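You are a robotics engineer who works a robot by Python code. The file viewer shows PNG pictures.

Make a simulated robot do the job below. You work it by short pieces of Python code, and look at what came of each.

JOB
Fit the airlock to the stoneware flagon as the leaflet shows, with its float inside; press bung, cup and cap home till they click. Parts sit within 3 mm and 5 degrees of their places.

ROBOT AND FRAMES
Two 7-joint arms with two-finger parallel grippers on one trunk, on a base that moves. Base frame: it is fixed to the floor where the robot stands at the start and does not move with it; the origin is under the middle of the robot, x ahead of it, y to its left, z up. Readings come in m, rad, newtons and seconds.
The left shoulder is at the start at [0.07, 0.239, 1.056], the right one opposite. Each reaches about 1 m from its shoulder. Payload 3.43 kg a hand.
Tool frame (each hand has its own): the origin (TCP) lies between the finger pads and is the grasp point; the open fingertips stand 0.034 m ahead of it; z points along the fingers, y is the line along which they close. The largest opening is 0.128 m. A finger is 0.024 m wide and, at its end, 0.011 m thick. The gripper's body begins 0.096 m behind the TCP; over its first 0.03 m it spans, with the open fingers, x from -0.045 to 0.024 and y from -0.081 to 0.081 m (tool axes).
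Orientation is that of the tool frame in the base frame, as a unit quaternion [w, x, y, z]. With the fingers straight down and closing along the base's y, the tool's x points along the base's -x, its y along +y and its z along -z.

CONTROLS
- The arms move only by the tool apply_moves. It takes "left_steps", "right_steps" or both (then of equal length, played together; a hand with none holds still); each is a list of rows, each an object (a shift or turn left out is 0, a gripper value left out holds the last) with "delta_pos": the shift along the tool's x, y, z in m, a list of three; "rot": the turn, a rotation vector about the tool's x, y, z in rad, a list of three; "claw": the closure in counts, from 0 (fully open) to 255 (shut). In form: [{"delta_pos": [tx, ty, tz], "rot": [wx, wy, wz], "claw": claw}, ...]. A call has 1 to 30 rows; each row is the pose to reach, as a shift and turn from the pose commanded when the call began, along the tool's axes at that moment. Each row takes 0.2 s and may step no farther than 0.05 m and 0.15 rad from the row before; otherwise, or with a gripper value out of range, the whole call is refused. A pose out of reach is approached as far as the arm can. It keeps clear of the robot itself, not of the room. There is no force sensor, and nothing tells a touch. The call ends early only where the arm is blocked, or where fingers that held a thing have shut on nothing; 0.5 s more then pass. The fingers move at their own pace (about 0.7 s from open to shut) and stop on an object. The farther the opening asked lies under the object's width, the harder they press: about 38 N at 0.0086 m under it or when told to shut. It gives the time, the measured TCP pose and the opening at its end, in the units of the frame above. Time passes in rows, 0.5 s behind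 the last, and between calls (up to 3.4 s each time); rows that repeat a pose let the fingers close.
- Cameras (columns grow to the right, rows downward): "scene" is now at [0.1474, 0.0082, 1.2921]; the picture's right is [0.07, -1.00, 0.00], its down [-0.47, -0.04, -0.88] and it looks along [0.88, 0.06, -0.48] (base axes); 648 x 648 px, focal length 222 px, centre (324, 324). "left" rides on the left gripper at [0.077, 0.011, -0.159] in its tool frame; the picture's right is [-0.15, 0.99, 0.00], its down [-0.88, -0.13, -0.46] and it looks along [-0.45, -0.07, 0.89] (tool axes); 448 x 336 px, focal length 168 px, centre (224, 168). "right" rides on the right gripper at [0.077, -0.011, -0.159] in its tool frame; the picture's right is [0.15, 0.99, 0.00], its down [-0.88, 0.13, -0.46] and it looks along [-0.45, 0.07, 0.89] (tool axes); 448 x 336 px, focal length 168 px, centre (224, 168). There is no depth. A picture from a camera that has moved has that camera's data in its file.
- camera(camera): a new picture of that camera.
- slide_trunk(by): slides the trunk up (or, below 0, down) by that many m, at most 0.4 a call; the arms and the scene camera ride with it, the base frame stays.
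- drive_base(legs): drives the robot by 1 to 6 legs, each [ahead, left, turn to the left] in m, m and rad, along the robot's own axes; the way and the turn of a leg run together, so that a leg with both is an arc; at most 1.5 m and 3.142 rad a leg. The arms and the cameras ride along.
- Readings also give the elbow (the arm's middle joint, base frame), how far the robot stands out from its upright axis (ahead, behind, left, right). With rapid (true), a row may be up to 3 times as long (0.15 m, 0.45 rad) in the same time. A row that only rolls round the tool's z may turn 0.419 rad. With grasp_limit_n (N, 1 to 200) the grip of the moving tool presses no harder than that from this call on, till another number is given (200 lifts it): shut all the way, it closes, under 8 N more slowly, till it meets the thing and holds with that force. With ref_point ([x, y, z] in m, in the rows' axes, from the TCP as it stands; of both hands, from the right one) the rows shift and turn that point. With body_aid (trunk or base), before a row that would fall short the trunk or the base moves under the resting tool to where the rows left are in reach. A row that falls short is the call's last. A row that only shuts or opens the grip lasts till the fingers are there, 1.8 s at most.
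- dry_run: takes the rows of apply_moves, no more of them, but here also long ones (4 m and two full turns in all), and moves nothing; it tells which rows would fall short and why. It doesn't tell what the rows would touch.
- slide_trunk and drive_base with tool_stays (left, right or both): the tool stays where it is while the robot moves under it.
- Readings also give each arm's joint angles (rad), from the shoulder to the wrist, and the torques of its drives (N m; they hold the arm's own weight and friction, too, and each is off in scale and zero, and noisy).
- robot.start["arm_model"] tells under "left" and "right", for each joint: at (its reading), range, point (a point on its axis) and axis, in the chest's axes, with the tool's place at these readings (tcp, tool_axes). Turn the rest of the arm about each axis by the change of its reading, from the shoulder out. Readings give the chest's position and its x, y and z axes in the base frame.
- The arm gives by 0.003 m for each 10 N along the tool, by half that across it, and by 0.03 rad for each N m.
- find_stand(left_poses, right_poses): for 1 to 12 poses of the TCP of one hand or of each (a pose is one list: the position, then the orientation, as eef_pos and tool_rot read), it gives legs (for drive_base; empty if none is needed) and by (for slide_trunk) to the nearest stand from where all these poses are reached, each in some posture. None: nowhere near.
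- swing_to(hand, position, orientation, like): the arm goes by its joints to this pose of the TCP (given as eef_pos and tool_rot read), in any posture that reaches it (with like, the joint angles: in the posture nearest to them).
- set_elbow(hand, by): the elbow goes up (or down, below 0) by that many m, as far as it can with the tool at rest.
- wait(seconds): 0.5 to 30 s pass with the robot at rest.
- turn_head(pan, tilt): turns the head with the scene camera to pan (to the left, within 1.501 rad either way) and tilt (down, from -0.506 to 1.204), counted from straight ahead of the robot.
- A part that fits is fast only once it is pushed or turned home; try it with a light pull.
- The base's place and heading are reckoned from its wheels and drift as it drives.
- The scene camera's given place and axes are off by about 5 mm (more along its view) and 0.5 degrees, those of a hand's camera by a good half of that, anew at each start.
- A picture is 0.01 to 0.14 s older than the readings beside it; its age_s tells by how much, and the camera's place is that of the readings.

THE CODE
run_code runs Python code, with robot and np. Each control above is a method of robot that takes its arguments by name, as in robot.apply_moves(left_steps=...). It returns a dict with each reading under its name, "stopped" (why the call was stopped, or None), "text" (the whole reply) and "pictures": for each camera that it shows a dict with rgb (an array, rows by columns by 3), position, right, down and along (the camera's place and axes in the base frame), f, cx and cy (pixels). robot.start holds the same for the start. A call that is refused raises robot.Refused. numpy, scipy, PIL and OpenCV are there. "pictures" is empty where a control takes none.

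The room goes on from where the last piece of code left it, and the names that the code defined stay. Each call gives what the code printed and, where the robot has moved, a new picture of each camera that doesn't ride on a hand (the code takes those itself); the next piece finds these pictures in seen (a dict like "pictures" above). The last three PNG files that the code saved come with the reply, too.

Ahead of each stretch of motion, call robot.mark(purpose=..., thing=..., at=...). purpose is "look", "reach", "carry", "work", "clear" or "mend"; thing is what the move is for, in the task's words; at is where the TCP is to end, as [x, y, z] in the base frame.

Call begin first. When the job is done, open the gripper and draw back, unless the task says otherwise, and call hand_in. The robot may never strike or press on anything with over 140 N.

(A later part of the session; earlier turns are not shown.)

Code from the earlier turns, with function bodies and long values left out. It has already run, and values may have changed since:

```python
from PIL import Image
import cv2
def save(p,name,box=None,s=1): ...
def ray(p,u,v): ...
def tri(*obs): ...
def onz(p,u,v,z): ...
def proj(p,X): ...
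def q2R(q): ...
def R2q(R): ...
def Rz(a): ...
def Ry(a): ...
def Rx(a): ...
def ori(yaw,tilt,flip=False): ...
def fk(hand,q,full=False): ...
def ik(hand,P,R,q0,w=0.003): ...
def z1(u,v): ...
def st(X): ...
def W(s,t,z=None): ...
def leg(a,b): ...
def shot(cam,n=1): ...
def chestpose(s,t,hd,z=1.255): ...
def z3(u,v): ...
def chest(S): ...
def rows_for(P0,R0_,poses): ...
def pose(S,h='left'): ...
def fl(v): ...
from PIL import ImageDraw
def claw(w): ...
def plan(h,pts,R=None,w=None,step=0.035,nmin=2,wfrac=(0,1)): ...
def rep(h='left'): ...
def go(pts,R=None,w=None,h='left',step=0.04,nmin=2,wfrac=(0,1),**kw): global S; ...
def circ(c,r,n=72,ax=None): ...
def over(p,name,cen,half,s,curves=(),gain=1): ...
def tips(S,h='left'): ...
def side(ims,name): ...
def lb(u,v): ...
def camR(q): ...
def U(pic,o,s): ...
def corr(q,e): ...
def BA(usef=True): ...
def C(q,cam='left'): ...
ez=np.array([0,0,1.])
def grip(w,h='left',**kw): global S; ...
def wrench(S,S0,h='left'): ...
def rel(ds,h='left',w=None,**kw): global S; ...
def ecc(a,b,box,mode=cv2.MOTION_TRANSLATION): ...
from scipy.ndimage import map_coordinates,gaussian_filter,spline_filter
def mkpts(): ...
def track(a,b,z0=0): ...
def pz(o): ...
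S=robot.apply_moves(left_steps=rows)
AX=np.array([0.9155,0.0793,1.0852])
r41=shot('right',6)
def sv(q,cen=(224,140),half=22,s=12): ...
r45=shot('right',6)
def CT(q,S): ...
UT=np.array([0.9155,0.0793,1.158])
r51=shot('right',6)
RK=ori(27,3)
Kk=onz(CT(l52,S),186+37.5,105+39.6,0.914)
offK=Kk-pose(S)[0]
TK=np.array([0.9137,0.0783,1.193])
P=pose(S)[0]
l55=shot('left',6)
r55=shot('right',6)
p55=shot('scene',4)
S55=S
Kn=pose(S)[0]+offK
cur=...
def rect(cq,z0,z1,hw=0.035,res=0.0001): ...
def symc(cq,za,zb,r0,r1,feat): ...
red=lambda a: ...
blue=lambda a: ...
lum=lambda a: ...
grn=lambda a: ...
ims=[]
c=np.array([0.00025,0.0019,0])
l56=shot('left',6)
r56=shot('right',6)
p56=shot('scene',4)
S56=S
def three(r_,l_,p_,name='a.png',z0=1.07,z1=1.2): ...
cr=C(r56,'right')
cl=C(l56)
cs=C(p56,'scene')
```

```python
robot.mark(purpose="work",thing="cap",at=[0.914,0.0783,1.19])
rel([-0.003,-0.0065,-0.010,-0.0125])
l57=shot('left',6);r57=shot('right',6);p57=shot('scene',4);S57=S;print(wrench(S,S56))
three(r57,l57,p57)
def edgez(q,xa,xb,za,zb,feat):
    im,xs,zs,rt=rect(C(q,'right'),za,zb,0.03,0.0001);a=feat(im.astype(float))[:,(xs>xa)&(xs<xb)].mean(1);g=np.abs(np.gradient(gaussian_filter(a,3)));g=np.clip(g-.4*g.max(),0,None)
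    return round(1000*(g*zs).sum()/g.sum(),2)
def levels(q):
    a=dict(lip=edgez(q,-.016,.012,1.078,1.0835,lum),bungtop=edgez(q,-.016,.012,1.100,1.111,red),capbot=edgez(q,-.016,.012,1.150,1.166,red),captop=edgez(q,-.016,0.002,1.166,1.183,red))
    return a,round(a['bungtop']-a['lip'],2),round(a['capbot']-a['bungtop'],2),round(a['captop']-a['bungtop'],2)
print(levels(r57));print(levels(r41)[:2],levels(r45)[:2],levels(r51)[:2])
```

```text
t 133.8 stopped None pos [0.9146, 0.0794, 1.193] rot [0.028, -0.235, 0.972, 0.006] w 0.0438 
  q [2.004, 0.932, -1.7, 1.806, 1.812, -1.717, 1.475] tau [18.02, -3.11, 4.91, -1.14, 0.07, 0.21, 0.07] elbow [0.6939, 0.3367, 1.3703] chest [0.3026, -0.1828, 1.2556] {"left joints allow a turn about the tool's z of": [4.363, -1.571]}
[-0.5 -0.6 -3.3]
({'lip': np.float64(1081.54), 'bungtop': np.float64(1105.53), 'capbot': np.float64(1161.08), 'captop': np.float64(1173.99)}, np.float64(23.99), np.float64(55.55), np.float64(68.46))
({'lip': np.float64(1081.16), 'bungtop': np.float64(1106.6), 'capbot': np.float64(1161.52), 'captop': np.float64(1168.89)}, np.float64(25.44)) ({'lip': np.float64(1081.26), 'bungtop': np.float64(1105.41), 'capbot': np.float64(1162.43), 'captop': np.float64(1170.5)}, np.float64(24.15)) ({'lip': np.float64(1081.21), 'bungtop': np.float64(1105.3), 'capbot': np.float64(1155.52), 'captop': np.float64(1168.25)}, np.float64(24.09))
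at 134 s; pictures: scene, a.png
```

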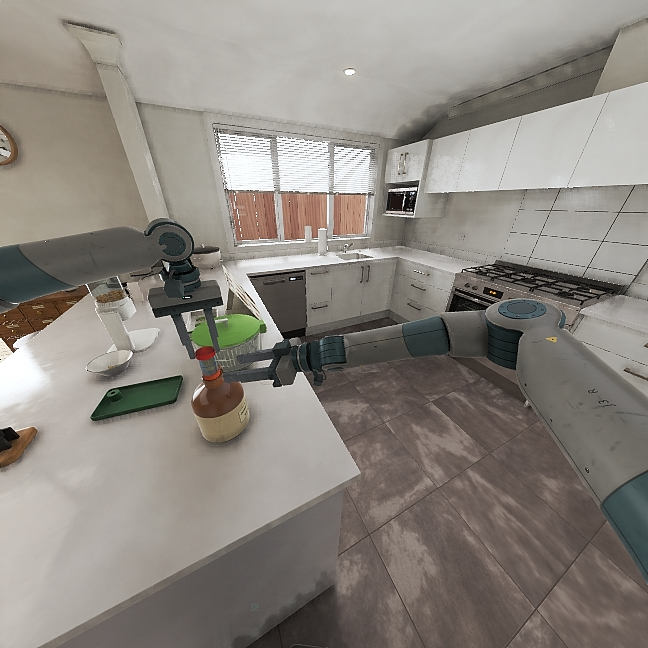

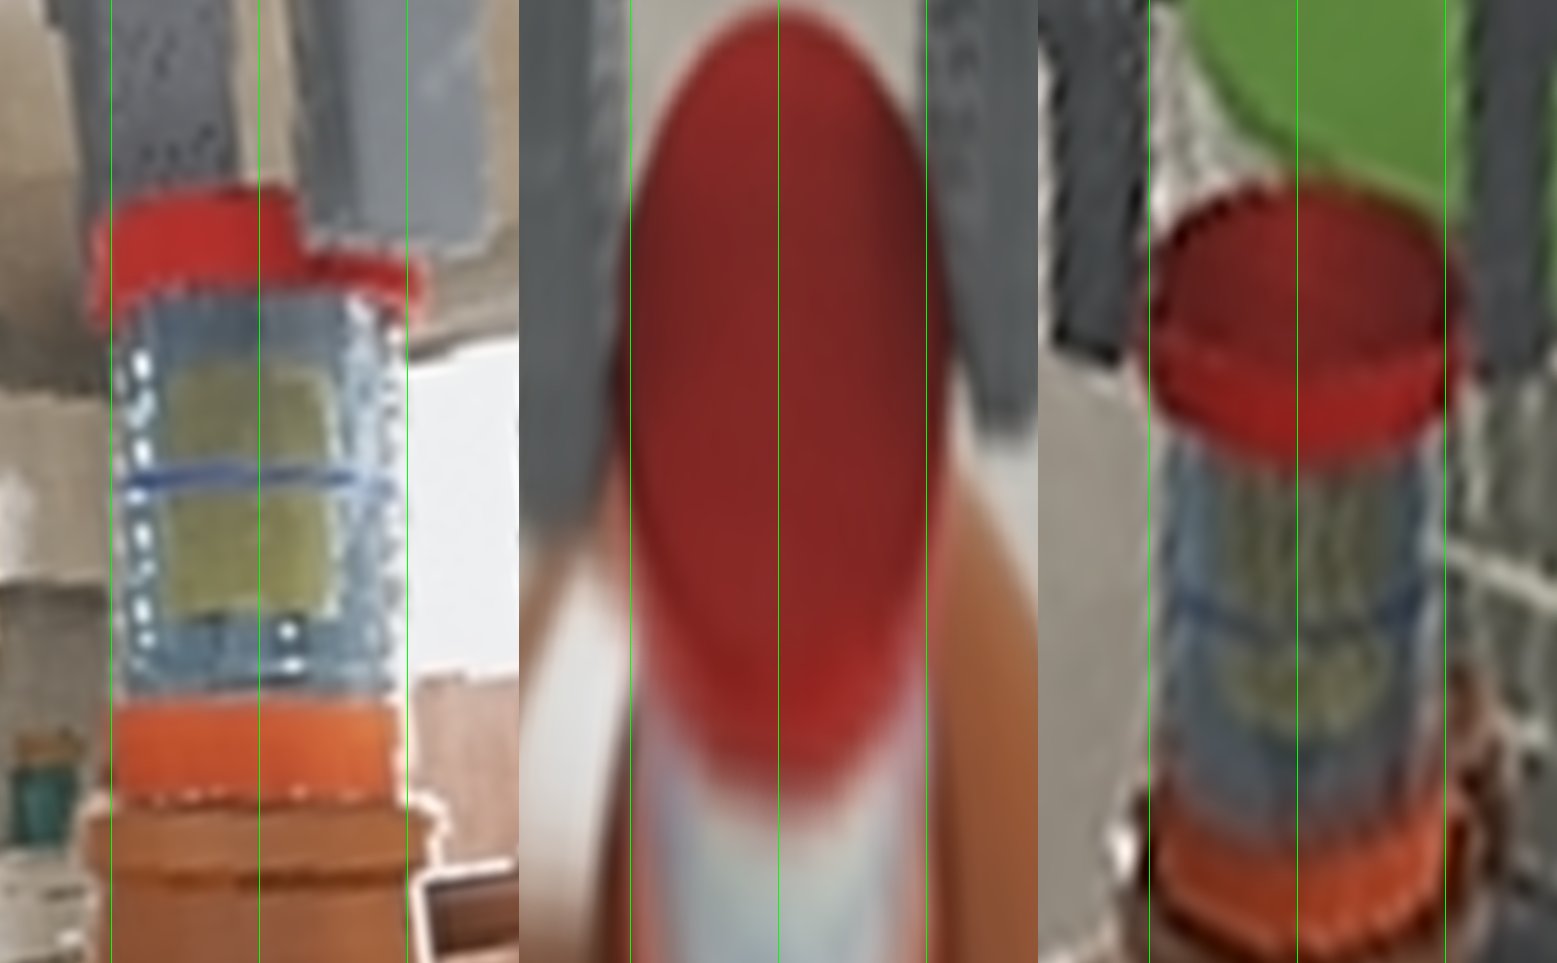

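```python
rel([pz(o) for o in (0.003,0.006,0.009)])
l58=shot('left',6);r58=shot('right',6);p58=shot('scene',4);S58=S;print(wrench(S,S56))
three(r58,l58,p58);print(levels(r58))
print('cap',ecc(l57,l58,(204,140,248,176)),'bung',ecc(l57,l58,(210,113,242,132)),'flagon',ecc(l57,l58,(185,85,268,125),cv2.MOTION_AFFINE))
```

```text
t 134.7 stopped None pos [0.915, 0.0782, 1.1911] rot [0.029, -0.236, 0.971, 0.003] w 0.0438 
  q [1.997, 0.937, -1.698, 1.81, 1.805, -1.71, 1.473] tau [9.59, -3.34, 0.71, -0.38, 0.4, -0.05, 0.03] elbow [0.6905, 0.3384, 1.3693] chest [0.3011, -0.1821, 1.2561] {"left joints allow a turn about the tool's z of": [4.363, -1.571]}
[ -0.9  -0.4 -16.7]
({'lip': np.float64(1081.69), 'bungtop': np.float64(1105.82), 'capbot': np.float64(1160.29), 'captop': np.float64(1173.13)}, np.float64(24.13), np.float64(54.47), np.float64(67.31))
cap (array([ 0.01, -0.03]), 1.0, 0.998) bung (array([0.14, 0.31]), 1.0, 0.995) flagon (array([ 0.52, -0.01]), 1.0116, 0.998)
at 135 s; pictures: scene, a.png
```

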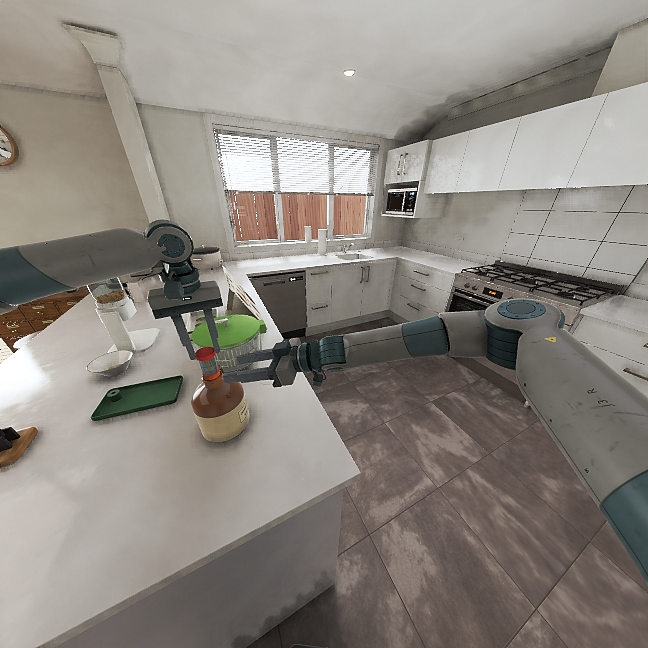

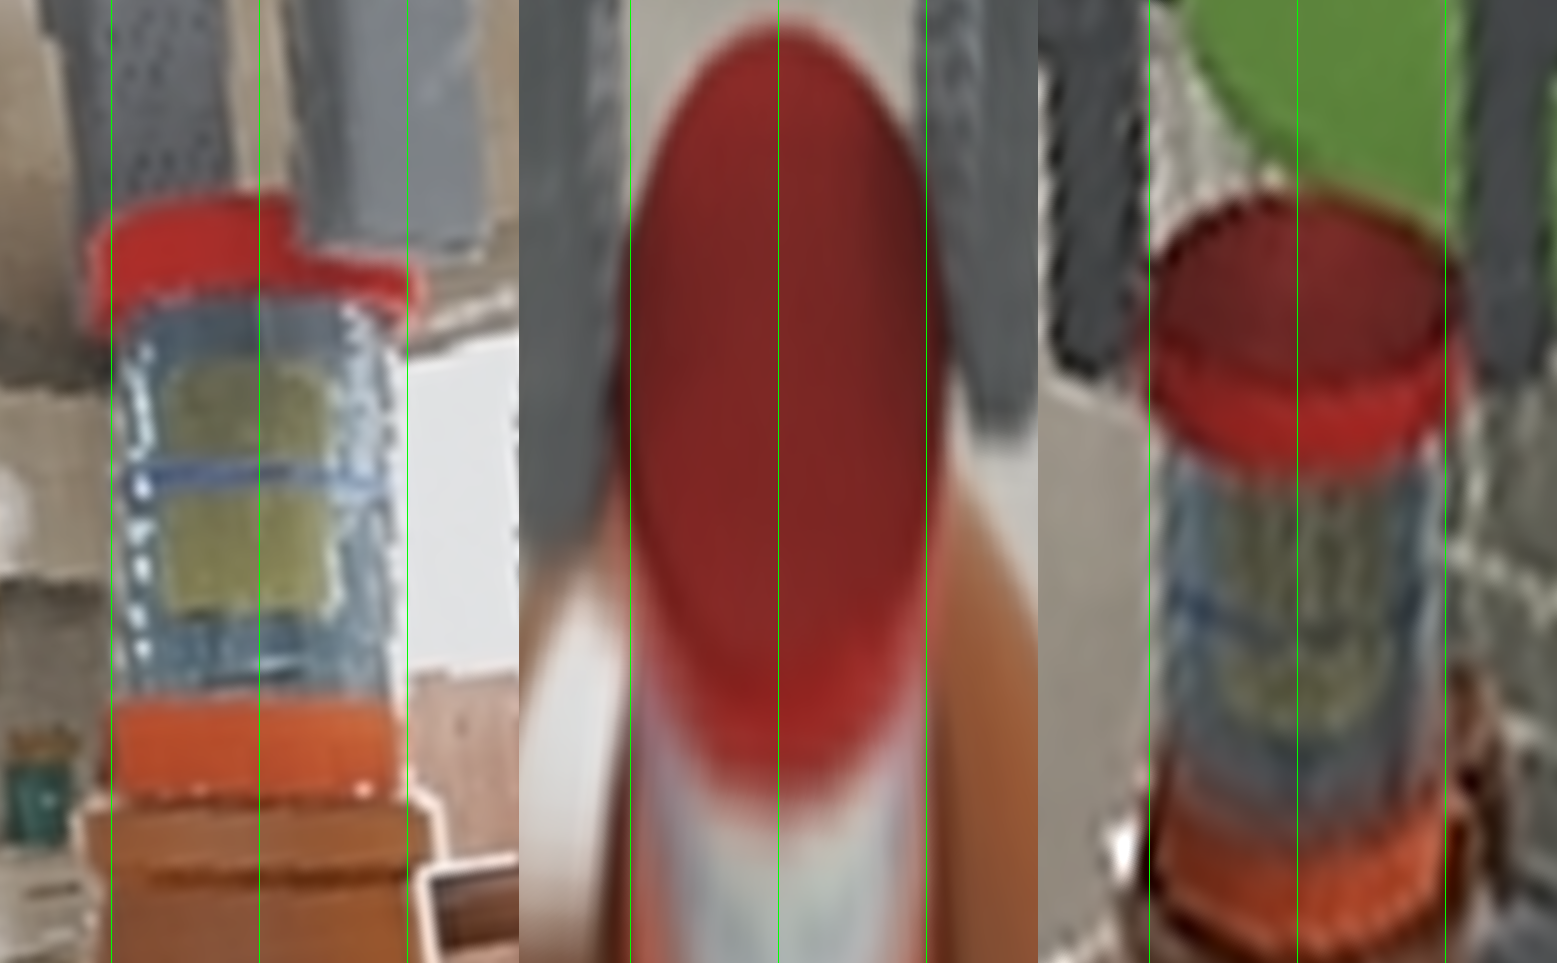

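```python
b=np.array([-0.0003,-0.0001,0])
rel([-pz(0.004),-pz(0.0078)+0.5*b,-pz(0.0102)+b,-pz(0.0102)+b+0.0013*ez,-pz(0.0102)+b+0.0023*ez])
l59=shot('left',6);r59=shot('right',6);p59=shot('scene',4);S59=S;print(wrench(S,S56))
print(levels(r59))
print('cap',ecc(l58,l59,(204,140,248,176)),'bung',ecc(l58,l59,(210,113,242,132)),'flagon',ecc(l58,l59,(185,85,268,125),cv2.MOTION_AFFINE))
```

```text
t 136.1 stopped None pos [0.9142, 0.0776, 1.1933] rot [0.027, -0.234, 0.972, 0.006] w 0.0438 
  q [2.002, 0.934, -1.693, 1.808, 1.812, -1.721, 1.478] tau [21.35, -3.69, 5.54, -1.79, 0.08, -0.17, 0.04] elbow [0.6926, 0.3386, 1.367] chest [0.3035, -0.1829, 1.2566] {"left joints allow a turn about the tool's z of": [4.363, -1.571]}
[-1.3  0.5  1.2]
({'lip': np.float64(1081.54), 'bungtop': np.float64(1107.6), 'capbot': np.float64(1161.97), 'captop': np.float64(1175.07)}, np.float64(26.06), np.float64(54.37), np.float64(67.47))
cap (array([-0.  ,  0.06]), 1.0, 0.999) bung (array([ 0.09, -0.05]), 1.0, 0.995) flagon (array([-0.5 ,  0.22]), 0.9896, 0.998)
at 136 s; pictures: scene
```

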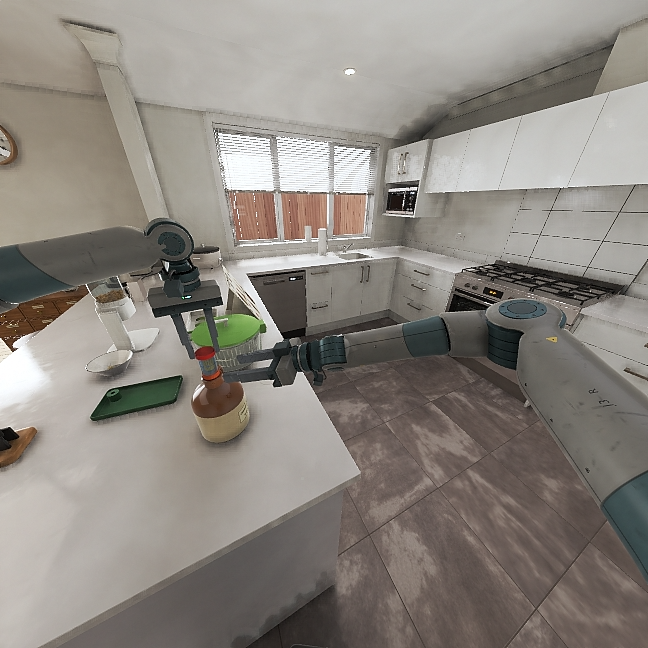

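```python
robot.mark(purpose="work",thing="bung",at=[0.914,0.078,1.1925])
rel([0.005,0.014,0.022,0.026])
r60=shot('right',4);print(wrench(S,S56));im60=sv(r60,(222,160),36,11)
rel([-0.005,-0.013,-0.020,-0.0245,-0.0265])
r61=shot('right',6);l61=shot('left',4);S61=S;print(wrench(S,S56),levels(r61))
side([im60,sv(r61,(222,160),36,11)],'a.png')
```

```text
t 137.3 stopped None pos [0.9148, 0.0789, 1.2204] rot [0.027, -0.236, 0.971, 0.008] w 0.0438 
  q [2.053, 0.916, -1.7, 1.772, 1.85, -1.756, 1.461] tau [21.07, -4.27, 5.56, -2.17, 0.05, -0.01, 0.06] elbow [0.6901, 0.3308, 1.3842] chest [0.3033, -0.182, 1.2549] {"left joints allow a turn about the tool's z of": [4.363, -1.571]}
[-0.6 -0.   1. ]
t 138.7 stopped None pos [0.9155, 0.0775, 1.1938] rot [0.028, -0.234, 0.972, 0.008] w 0.0438 
  q [2.012, 0.932, -1.707, 1.806, 1.817, -1.717, 1.475] tau [20.24, -3.06, 5.63, -1.67, -0.06, -0.08, 0.11] elbow [0.695, 0.3352, 1.3722] chest [0.3034, -0.1821, 1.2549] {"left joints allow a turn about the tool's z of": [4.363, -1.571]}
[-0.8  0.6  0.2] ({'lip': np.float64(1081.54), 'bungtop': np.float64(1108.23), 'capbot': np.float64(1162.84), 'captop': np.float64(1175.72)}, np.float64(26.69), np.float64(54.61), np.float64(67.49))
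at 139 s; pictures: scene, a.png
```

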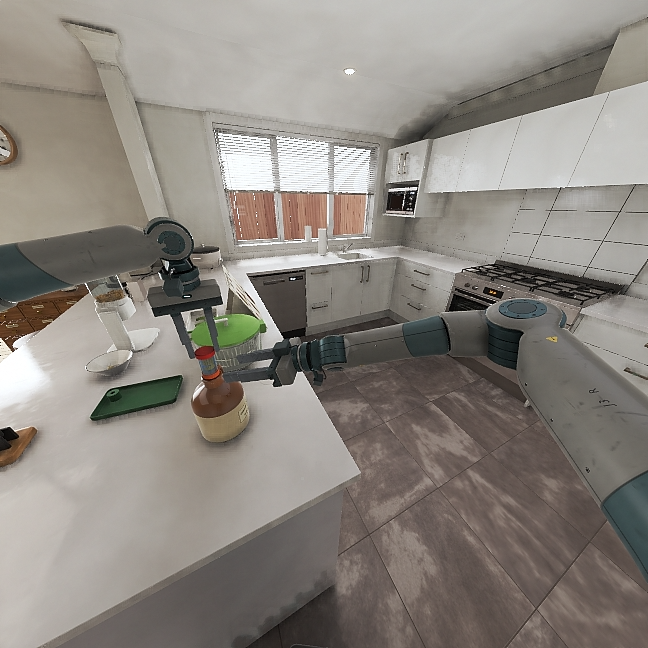

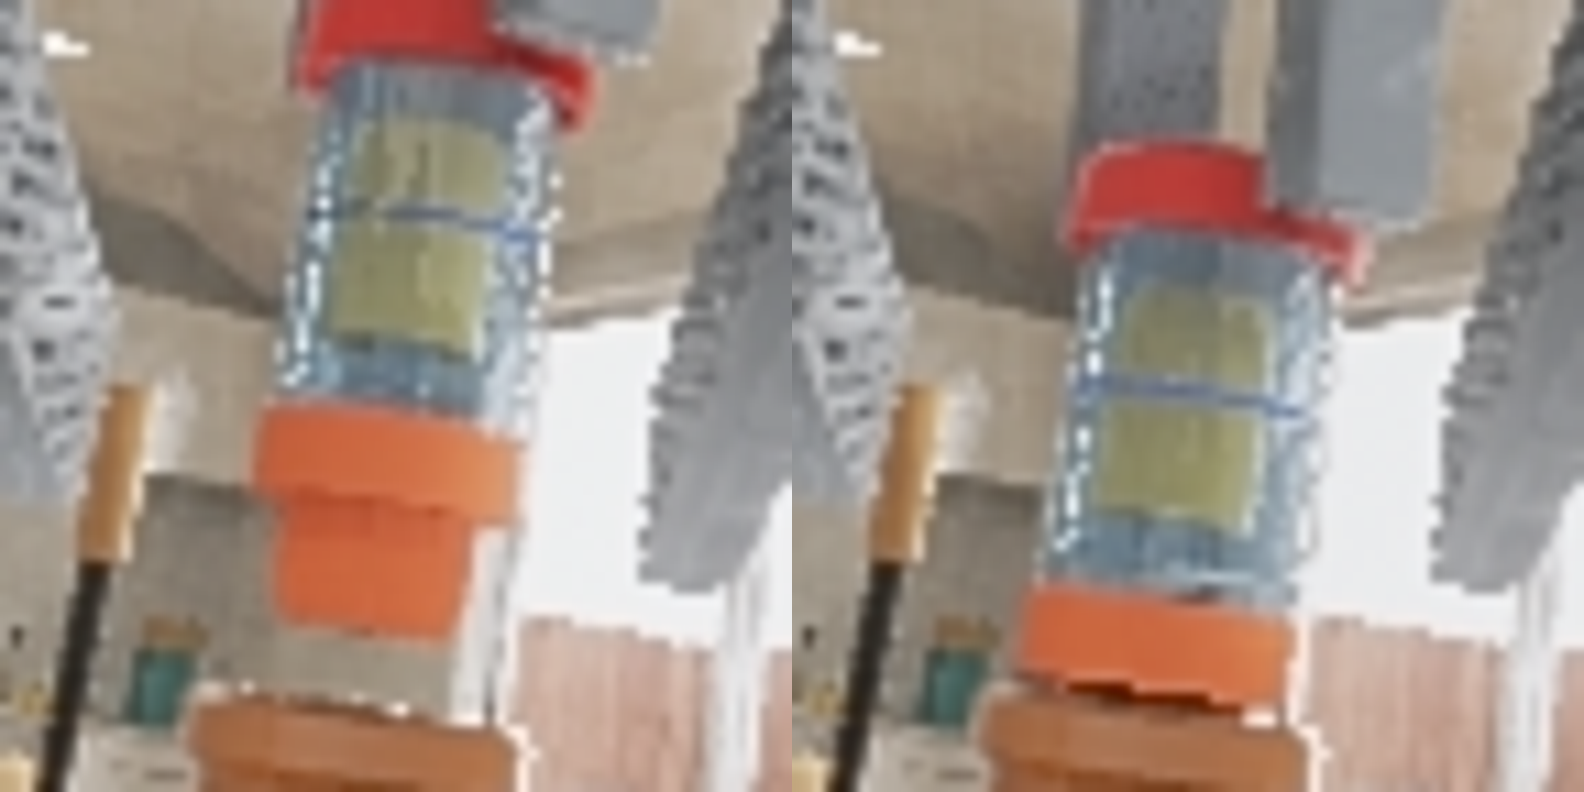

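```python
robot.mark(purpose="clear",thing="cap",at=[0.915,0.08,1.24])
rel([-0.0013,-0.0013,-0.0013,-0.0013,0.006,0.022,0.038,0.046],w=[None,None,0.049,0.057,0.062,0.062,0.062,0.062])
r62=shot('right',6);l62=shot('left',4);p62=shot('scene',3);S62=S;print(levels(r62));rep('right')
cr=C(r62,'right')
cur=[tips(S,'right'),circ(np.r_[AX[:2],1.0915],.0235,24)]
side([over(cr,None,(224,148),40,10,cur,1.0),over(C(l62),None,(200,130),50,8,[tips(S,'right'),circ(np.r_[AX[:2],1.089],.02,24)],1.2)],'a.png')
P,R=pose(S,'right')
print([P+R@[.012,sg*.031,.034] for sg in(-1,1)])
```

```text
t 141.0 stopped None pos [0.9149, 0.0793, 1.2393] rot [0.024, -0.235, 0.972, 0.006] w 0.0625 
  q [2.08, 0.904, -1.693, 1.738, 1.876, -1.785, 1.447] tau [20.17, -3.84, 5.64, -1.98, -0.09, 0.06, 0.09] elbow [0.6907, 0.3237, 1.396] chest [0.3024, -0.1819, 1.2539] {"left joints allow a turn about the tool's z of": [4.363, -1.571]}
({'lip': np.float64(1081.63), 'bungtop': np.float64(1107.31), 'capbot': np.float64(1161.79), 'captop': np.float64(1174.51)}, np.float64(25.68), np.float64(54.48), np.float64(67.2))
t 141.0 stopped None pos [0.8964, -0.0151, 1.1282] rot [0.464, -0.511, 0.608, 0.392] w 0.0621 
  q [1.7, 0.215, -1.913, 1.717, -2.227, -0.086, -2.421] tau [25.48, -0.15, 11.27, -1.52, 0.15, -1.06, -0.21] elbow [0.75, -0.5441, 1.2985] chest [0.3024, -0.1819, 1.2539] {"left joints allow a turn about the tool's z of": [4.363, -1.571]}
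[array([0.9319, 0.0089, 1.1076]), array([0.8709, 0.0194, 1.1078])]
at 141 s; pictures: scene, a.png
```

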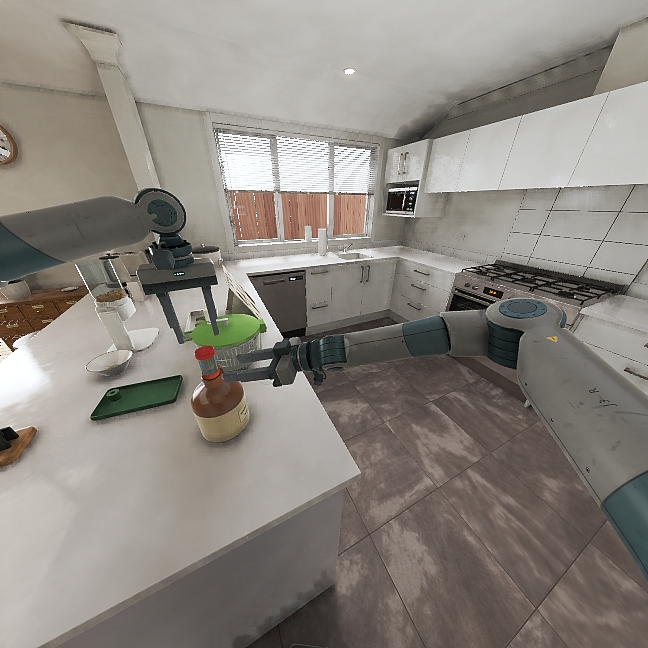

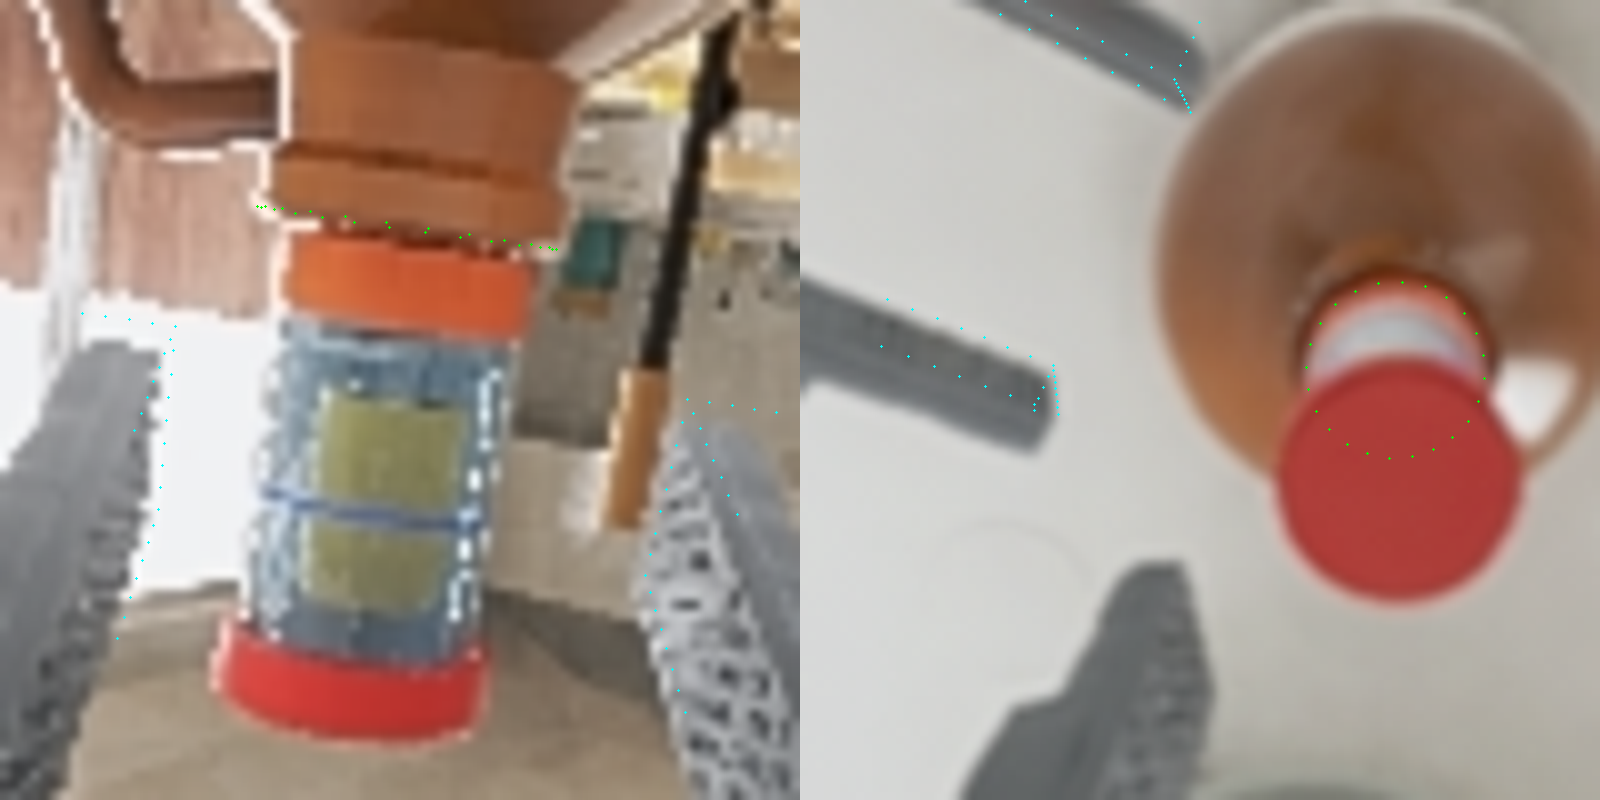

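```python
def rtips(cq,a,b,w):
    o,d1=ray(cq,*a);o,d2=ray(cq,*b);y=pose(S,'right')[1][:,1]
    s=np.linalg.lstsq(np.stack([-d1,d2],1),w*y,rcond=None)[0];return o+0.5*(s[0]*d1+s[1]*d2)
mid=rtips(cr,(199.9,143.2),(251.4,150.3),0.0621)
ob=symc(cr,1.095,1.102,.015,.025,red);on_=symc(cr,1.066,1.076,.017,.028,red);rt=rect(cr,1.09,1.1)[3]
fr=np.array([np.cos(np.radians(80)),np.sin(np.radians(80)),0])
tgt=np.r_[AX[:2],1.0918+0.0035]+rt*(on_[0]+0.4)*1e-3+0.008*fr
d=tgt-mid;print(mid,ob,on_,d)
robot.mark(purpose="reach",thing="bung",at=fl(pose(S,'right')[0]+d))
fs=(0.1,0.33,0.6,0.83,0.96,1)
rel([d*f for f in fs],h='right',w=[0.062-0.010*f for f in fs])
r63=shot('right',6);l63=shot('left',4);p63=shot('scene',3);S63=S
side([sv(r63,(225,155),36,11),over(C(l63),None,(218,128),33,12,[],1.2)],'a.png')
```

```text
[0.9026 0.0125 1.1107] (np.float64(-1.48), np.float64(38.3)) (np.float64(-1.16), np.float64(43.4)) [ 0.0135  0.0748 -0.0154]
t 142.7 stopped None pos [0.9115, 0.0592, 1.1116] rot [0.467, -0.51, 0.607, 0.392] w 0.0522 
  q [1.644, 0.047, -1.89, 1.545, -2.229, -0.075, -2.417] tau [26.17, -0.05, 11.36, -1.44, 0.23, -1.24, -0.07] elbow [0.7625, -0.4733, 1.2775] chest [0.3025, -0.1815, 1.2539] {"right joints allow a turn about the tool's z of": [5.76, -1.047]}
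at 143 s; pictures: scene, a.png
```

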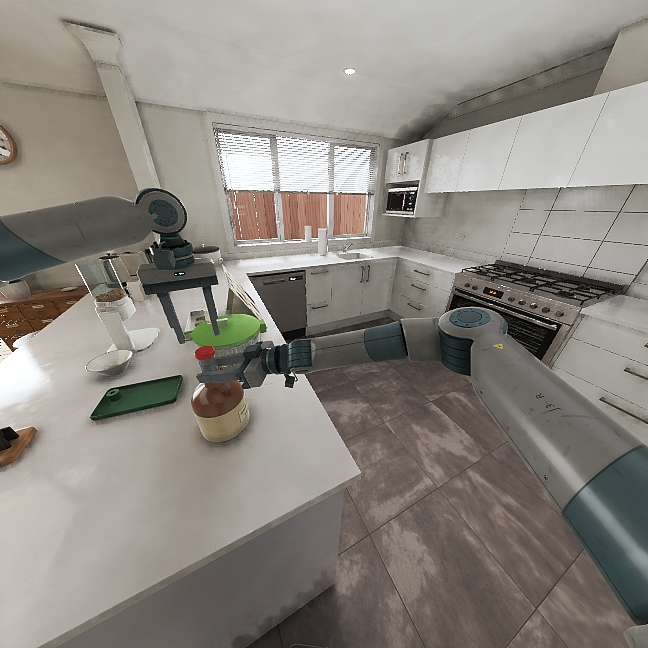

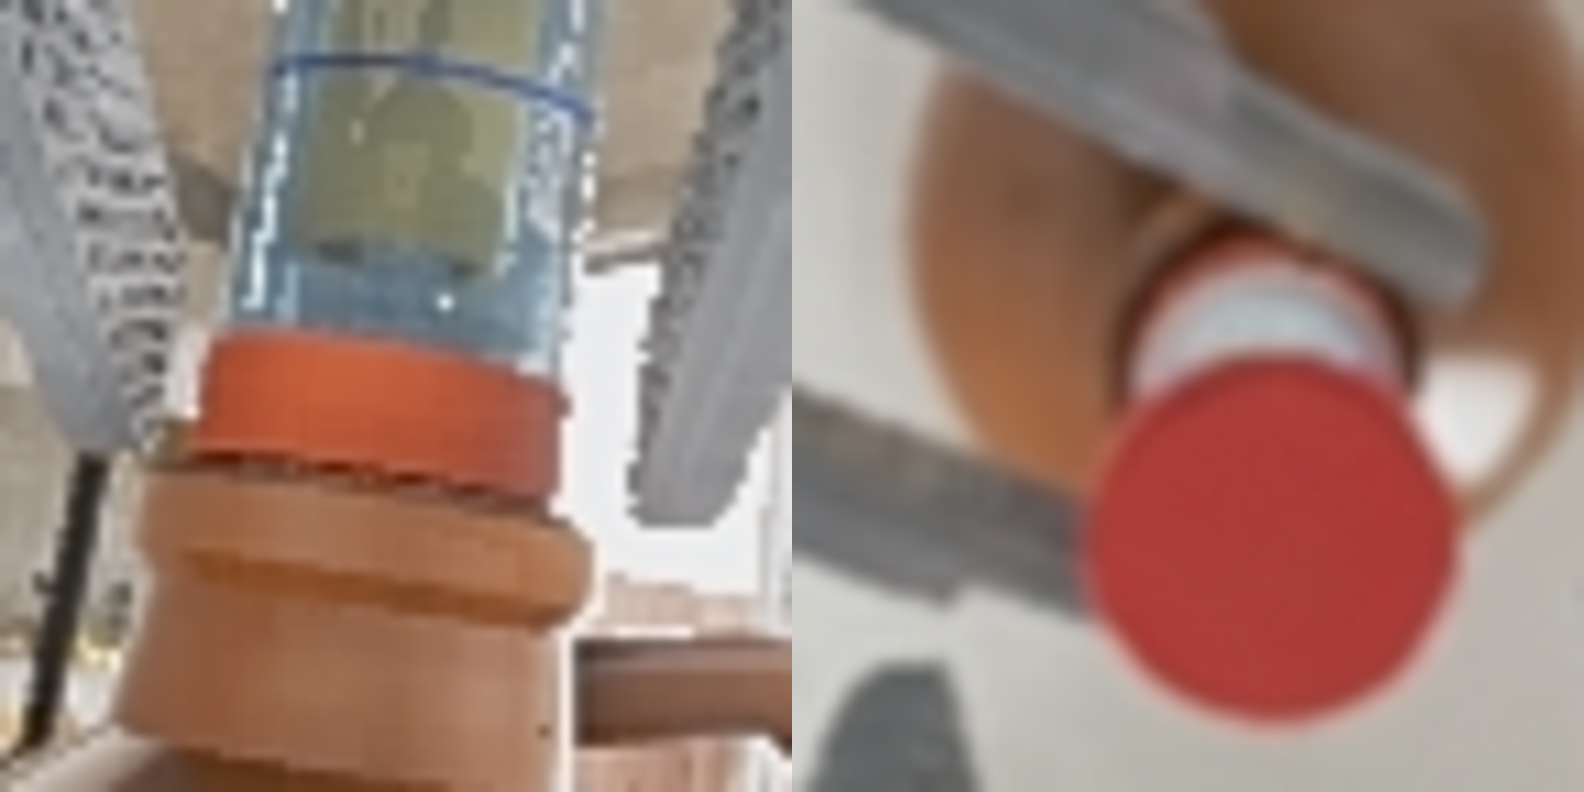

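```python
cr=C(r63,'right')
def rr_(x,y): return (261-x/11,191-y/11)
mid=rtips(cr,rr_(137,452),rr_(634,522),0.0522);rt=rect(cr,1.09,1.1)[3];yr=pose(S,'right')[1][:,1]
ob=symc(cr,1.096,1.103,.015,.0225,red);on_=symc(cr,1.066,1.076,.017,.028,red)
print(mid,ob,on_,'lat',(mid-AX-rt*on_[0]*1e-3)@yr,(mid-AX-rt*ob[0]*1e-3)@yr,'beyond',(mid-AX)@fr,yr,cr['position'])
o,dd=ray(cr,*rr_(372,482));s=((AX-0.0215*fr-o)@fr)/(dd@fr);print('rim',o+s*dd)
o,dd=ray(cr,*rr_(390,335));s=((AX-0.0195*fr-o)@fr)/(dd@fr);print('bungtop',o+s*dd)
Image.fromarray(rect(cr,1.06,1.13,0.04,0.0001)[0]).save('a.png')
```

```text
[ 0.8735 -0.3067  1.0613] (np.float64(-0.17), np.float64(38.0)) (np.float64(0.19), np.float64(43.8)) lat -0.025103824824530472 -0.025462986792442917 beyond -0.3874410702246946 [-0.985   0.1727 -0.0005] [ 0.895  -0.1146  1.077 ]
rim [0.9132 0.0579 1.0914]
bungtop [0.913  0.0599 1.1057]
at 143 s; pictures: a.png
```

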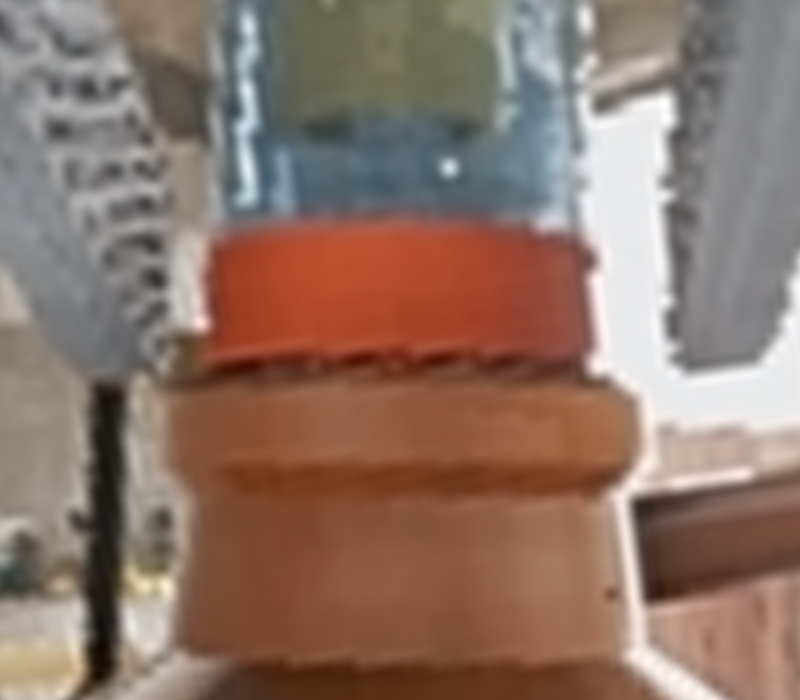

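```python
c=0.0011*yr+0.002*ez
rel([c*0.6,c,c,c],h='right',w=[0.050,0.047,0.044,0.0],grasp_limit_n=20)
r64=shot('right',6);l64=shot('left',4);S64=S;print(wrench(S,S63,'right'))
def lv2(q):
    a=edgez(q,-.014,.014,1.077,1.0835,lum);b=edgez(q,-.014,.014,1.100,1.111,red);c=edgez(q,-.014,.014,1.060,1.068,lum);return a,b,c,round(b-a,2),round(b-c,2)
print(lv2(r63),lv2(r64))
robot.mark(purpose="work",thing="bung",at=fl(pose(S,'right')[0]-0.0013*ez))
rel([-0.002,-0.005,-0.008,-0.011],h='right')
r65=shot('right',6);l65=shot('left',4);S65=S;print(wrench(S,S63,'right'),lv2(r65))
side([Image.fromarray(rect(C(q,'right'),1.06,1.13,0.04,0.0001)[0]) for q in (r64,r65)],'a.png')
```

```text
t 144.1 stopped None pos [0.9106, 0.0593, 1.1145] rot [0.466, -0.509, 0.609, 0.391] w 0.0383 
  q [1.649, 0.047, -1.888, 1.55, -2.225, -0.066, -2.414] tau [24.8, 0.07, 11.3, -0.4, 0.03, -1.1, -0.21] elbow [0.7605, -0.4718, 1.2779] chest [0.3026, -0.1815, 1.2539] {"right joints allow a turn about the tool's z of": [5.76, -1.047]}
[-1.5 -0.8 -0.9]
(np.float64(1080.9), np.float64(1107.89), np.float64(1063.71), np.float64(26.99), np.float64(44.18)) (np.float64(1081.03), np.float64(1107.7), np.float64(1063.38), np.float64(26.67), np.float64(44.32))
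t 145.3 stopped None pos [0.9106, 0.0591, 1.1108] rot [0.473, -0.506, 0.603, 0.394] w 0.0392 
  q [1.618, 0.051, -1.869, 1.543, -2.239, -0.066, -2.435] tau [17.46, -1.06, 1.22, -0.24, -0.19, 1.62, -0.11] elbow [0.7623, -0.4712, 1.2637] chest [0.3022, -0.1808, 1.2553] {"right joints allow a turn about the tool's z of": [5.76, -1.047]}
[ -1.1  -0.1 -17.4] (np.float64(1081.51), np.float64(1107.58), np.float64(1064.8), np.float64(26.07), np.float64(42.78))
at 145 s; pictures: scene, a.png
```

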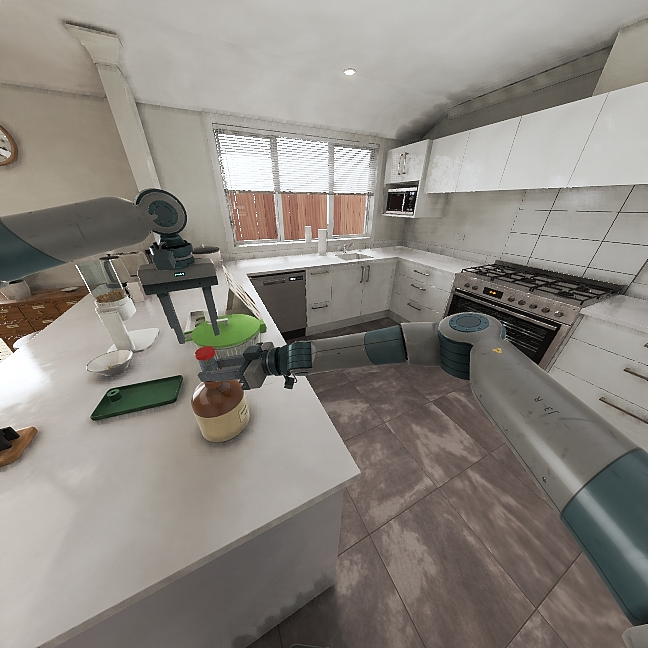

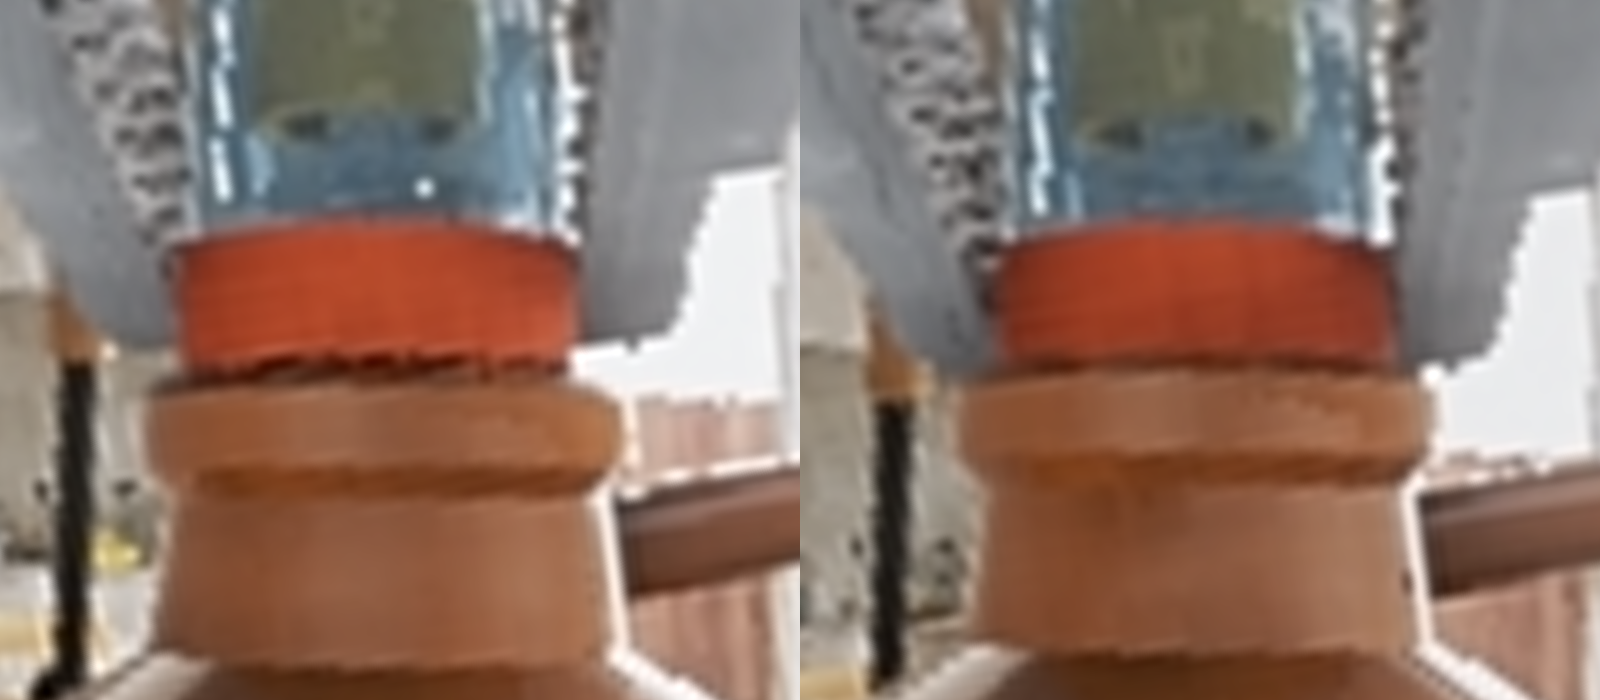

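```python
rel([0.003,0.0055,0.0075,0.0087,0.0095],h='right',grasp_limit_n=8)
r66=shot('right',6);l66=shot('left',4);S66=S;print(wrench(S,S63,'right'),lv2(r66))
side([Image.fromarray(rect(C(q,'right'),1.06,1.13,0.04,0.0001)[0]) for q in (r65,r66)],'a.png')
```

```text
t 146.4 stopped None pos [0.9106, 0.0594, 1.1105] rot [0.467, -0.51, 0.608, 0.39] w 0.0391 
  q [1.637, 0.049, -1.878, 1.552, -2.232, -0.056, -2.423] tau [27.18, -0.45, 13.01, 0.29, 0.06, -2.0, -0.23] elbow [0.7651, -0.4719, 1.2744] chest [0.3032, -0.1809, 1.2552] {"right joints allow a turn about the tool's z of": [5.76, -1.047]}
[-3.5 -1.9  2.9] (np.float64(1080.89), np.float64(1107.08), np.float64(1064.23), np.float64(26.19), np.float64(42.85))
at 146 s; pictures: scene, a.png
```

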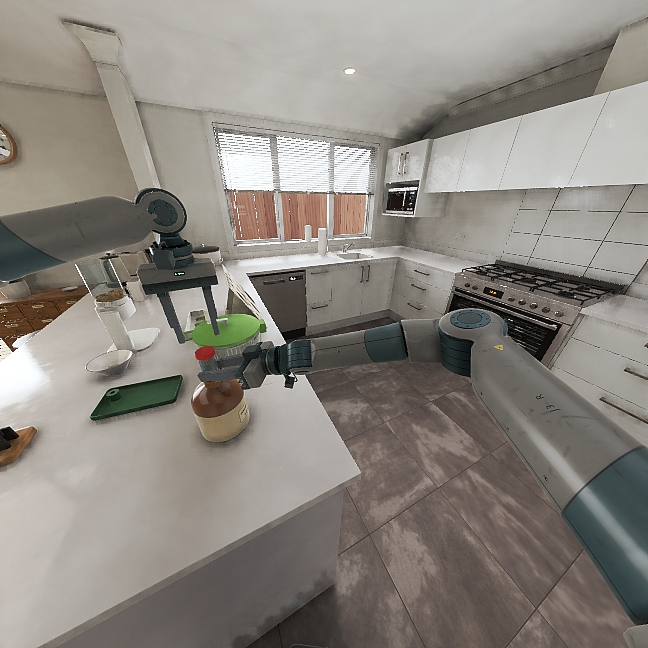

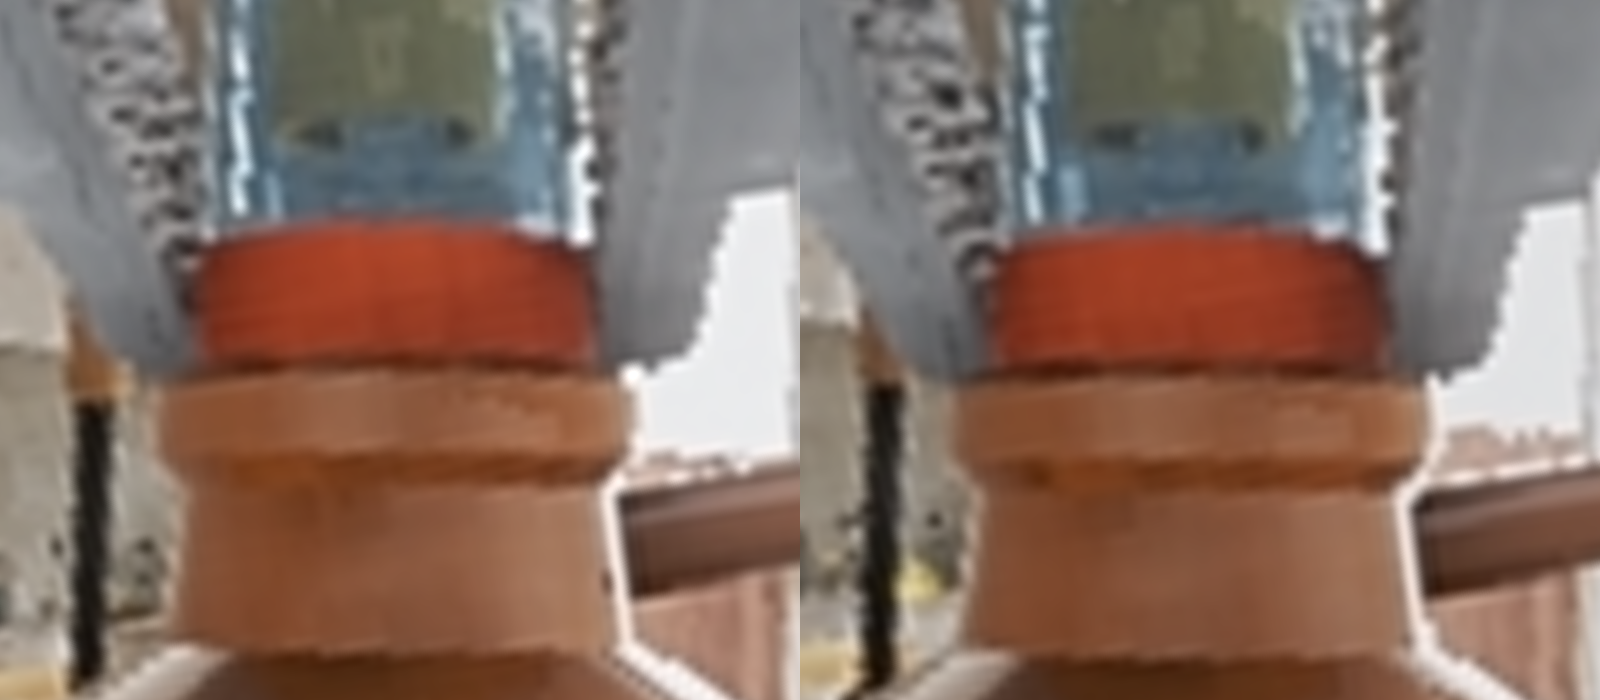

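```python
rel([[0.0005,0.0002,0.0007],[0.0009,0.0003,0.0014]],h='right')
r67=shot('right',6);S67=S;print(wrench(S,S63,'right'),lv2(r67))
side([Image.fromarray(rect(C(q,'right'),1.06,1.13,0.04,0.0001)[0]) for q in (r66,r67)],'a.png')
```

```text
t 146.8 stopped None pos [0.9106, 0.0595, 1.1107] rot [0.465, -0.511, 0.61, 0.388] w 0.0391 
  q [1.642, 0.047, -1.883, 1.553, -2.231, -0.052, -2.419] tau [29.2, -1.29, 16.86, -1.45, 0.21, -2.94, -0.19] elbow [0.7616, -0.4735, 1.2749] chest [0.3037, -0.1812, 1.2552] {"right joints allow a turn about the tool's z of": [5.76, -1.047]}
[-0.1  3.1  8.1] (np.float64(1081.0), np.float64(1106.56), np.float64(1063.74), np.float64(25.56), np.float64(42.82))
at 147 s; pictures: scene, a.png
```

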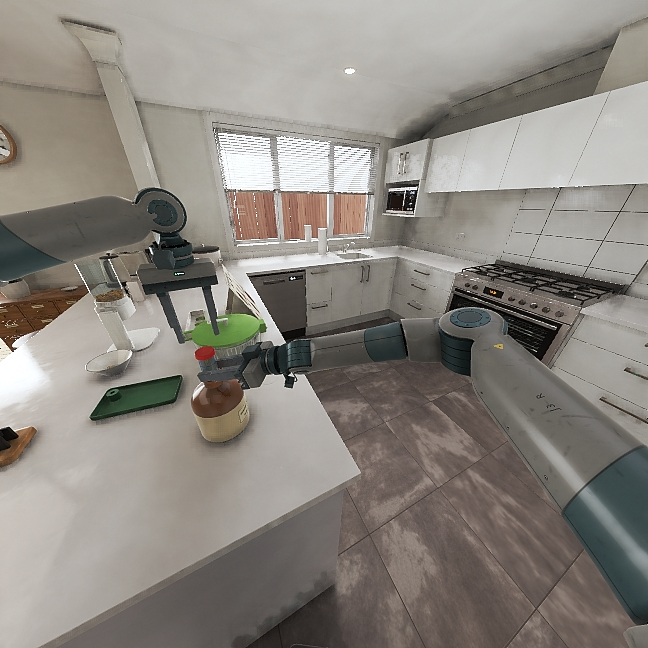

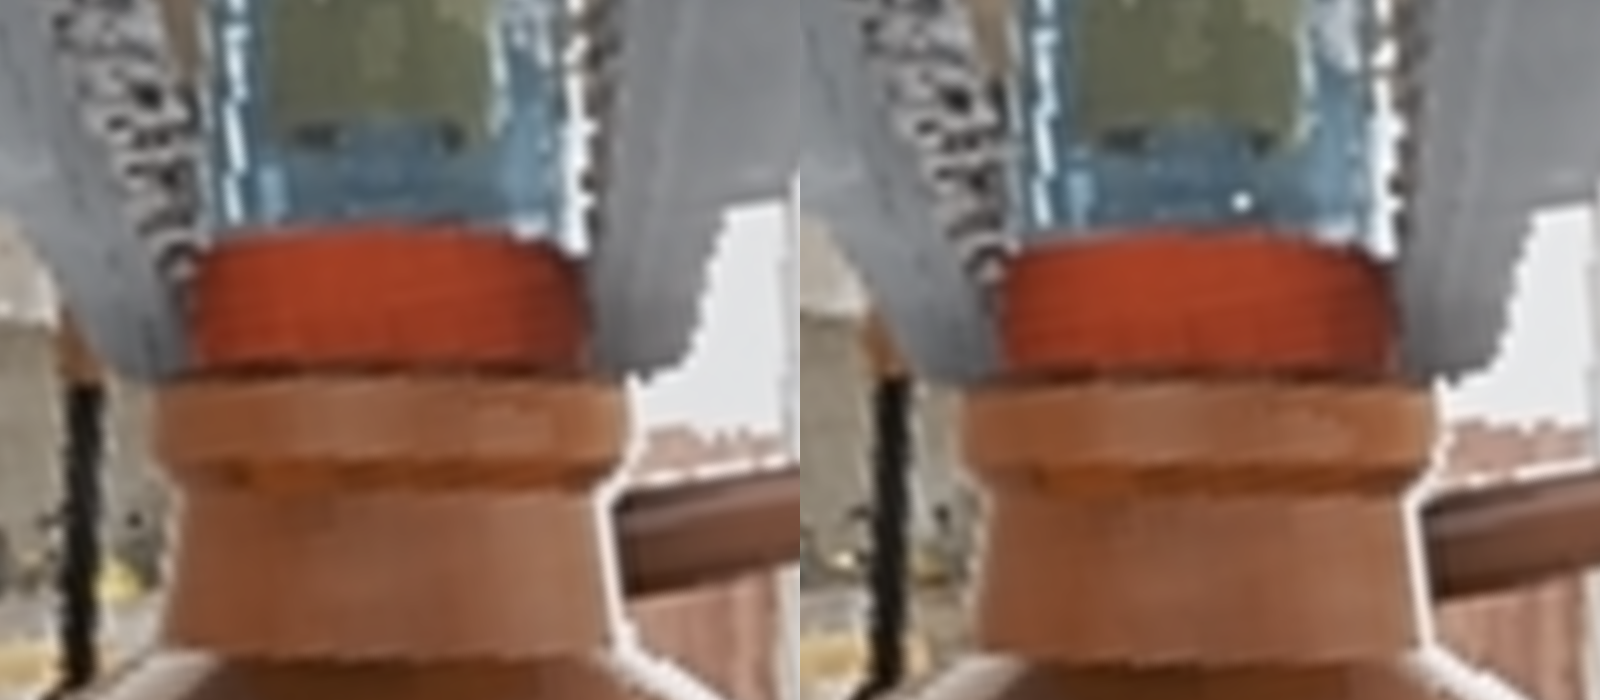

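```python
P,R=pose(S,'right');bk=-R[:,2];e=np.array([-0.0002,-0.0003,-0.0025])
robot.mark(purpose="clear",thing="bung",at=fl(P+0.15*bk))
rel([e,e,e,e,e+0.008*bk,e+0.03*bk,e+0.056*bk,e+0.072*bk],h='right',w=[None,None,0.045,0.056,0.066,0.075,0.08,0.08])
r68=shot('right',6);l68=shot('left',4);p68=shot('scene',4);S68=S
print(levels(r68));three(r68,l68,p68)
cr=C(r68,'right');cs=C(p68,'scene');yel=lambda a:a[...,1]-a[...,2]
print('R neck',symc(cr,1.066,1.076,.017,.028,red),'bung',symc(cr,1.094,1.101,.015,.025,red),'cup',symc(cr,1.142,1.152,.014,.023,blue),'cap',symc(cr,1.158,1.165,.017,.028,red),'float',symc(cr,1.119,1.128,.007,.016,yel),symc(cr,1.139,1.146,.007,.016,yel))
print('S cup',symc(cs,1.112,1.138,.014,.023,blue),'cap',symc(cs,1.150,1.156,.015,.028,red),'float',symc(cs,1.108,1.112,.007,.015,yel),symc(cs,1.122,1.134,.007,.015,yel))
```

```text
t 149.2 stopped None pos [0.8996, -0.0093, 1.1301] rot [0.465, -0.511, 0.609, 0.39] w 0.0798 
  q [1.696, 0.204, -1.902, 1.71, -2.234, -0.072, -2.412] tau [25.61, -0.28, 10.91, -1.69, 0.15, -1.19, -0.08] elbow [0.7482, -0.5424, 1.2982] chest [0.3032, -0.1829, 1.2541] {"right joints allow a turn about the tool's z of": [5.76, -1.047]}
({'lip': np.float64(1080.81), 'bungtop': np.float64(1104.63), 'capbot': np.float64(1159.54), 'captop': np.float64(1172.47)}, np.float64(23.82), np.float64(54.91), np.float64(67.84))
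R neck (np.float64(-1.37), np.float64(42.4)) bung (np.float64(-1.29), np.float64(38.5)) cup (np.float64(-1.13), np.float64(35.7)) cap (np.float64(-1.4), np.float64(43.0)) float (np.float64(-1.73), np.float64(22.8)) (np.float64(-1.71), np.float64(22.8))
S cup (np.float64(-0.19), np.float64(36.2)) cap (np.float64(0.66), np.float64(44.2)) float (np.float64(0.88), np.float64(22.5)) (np.float64(0.86), np.float64(22.8))
at 149 s; pictures: scene, a.png
```

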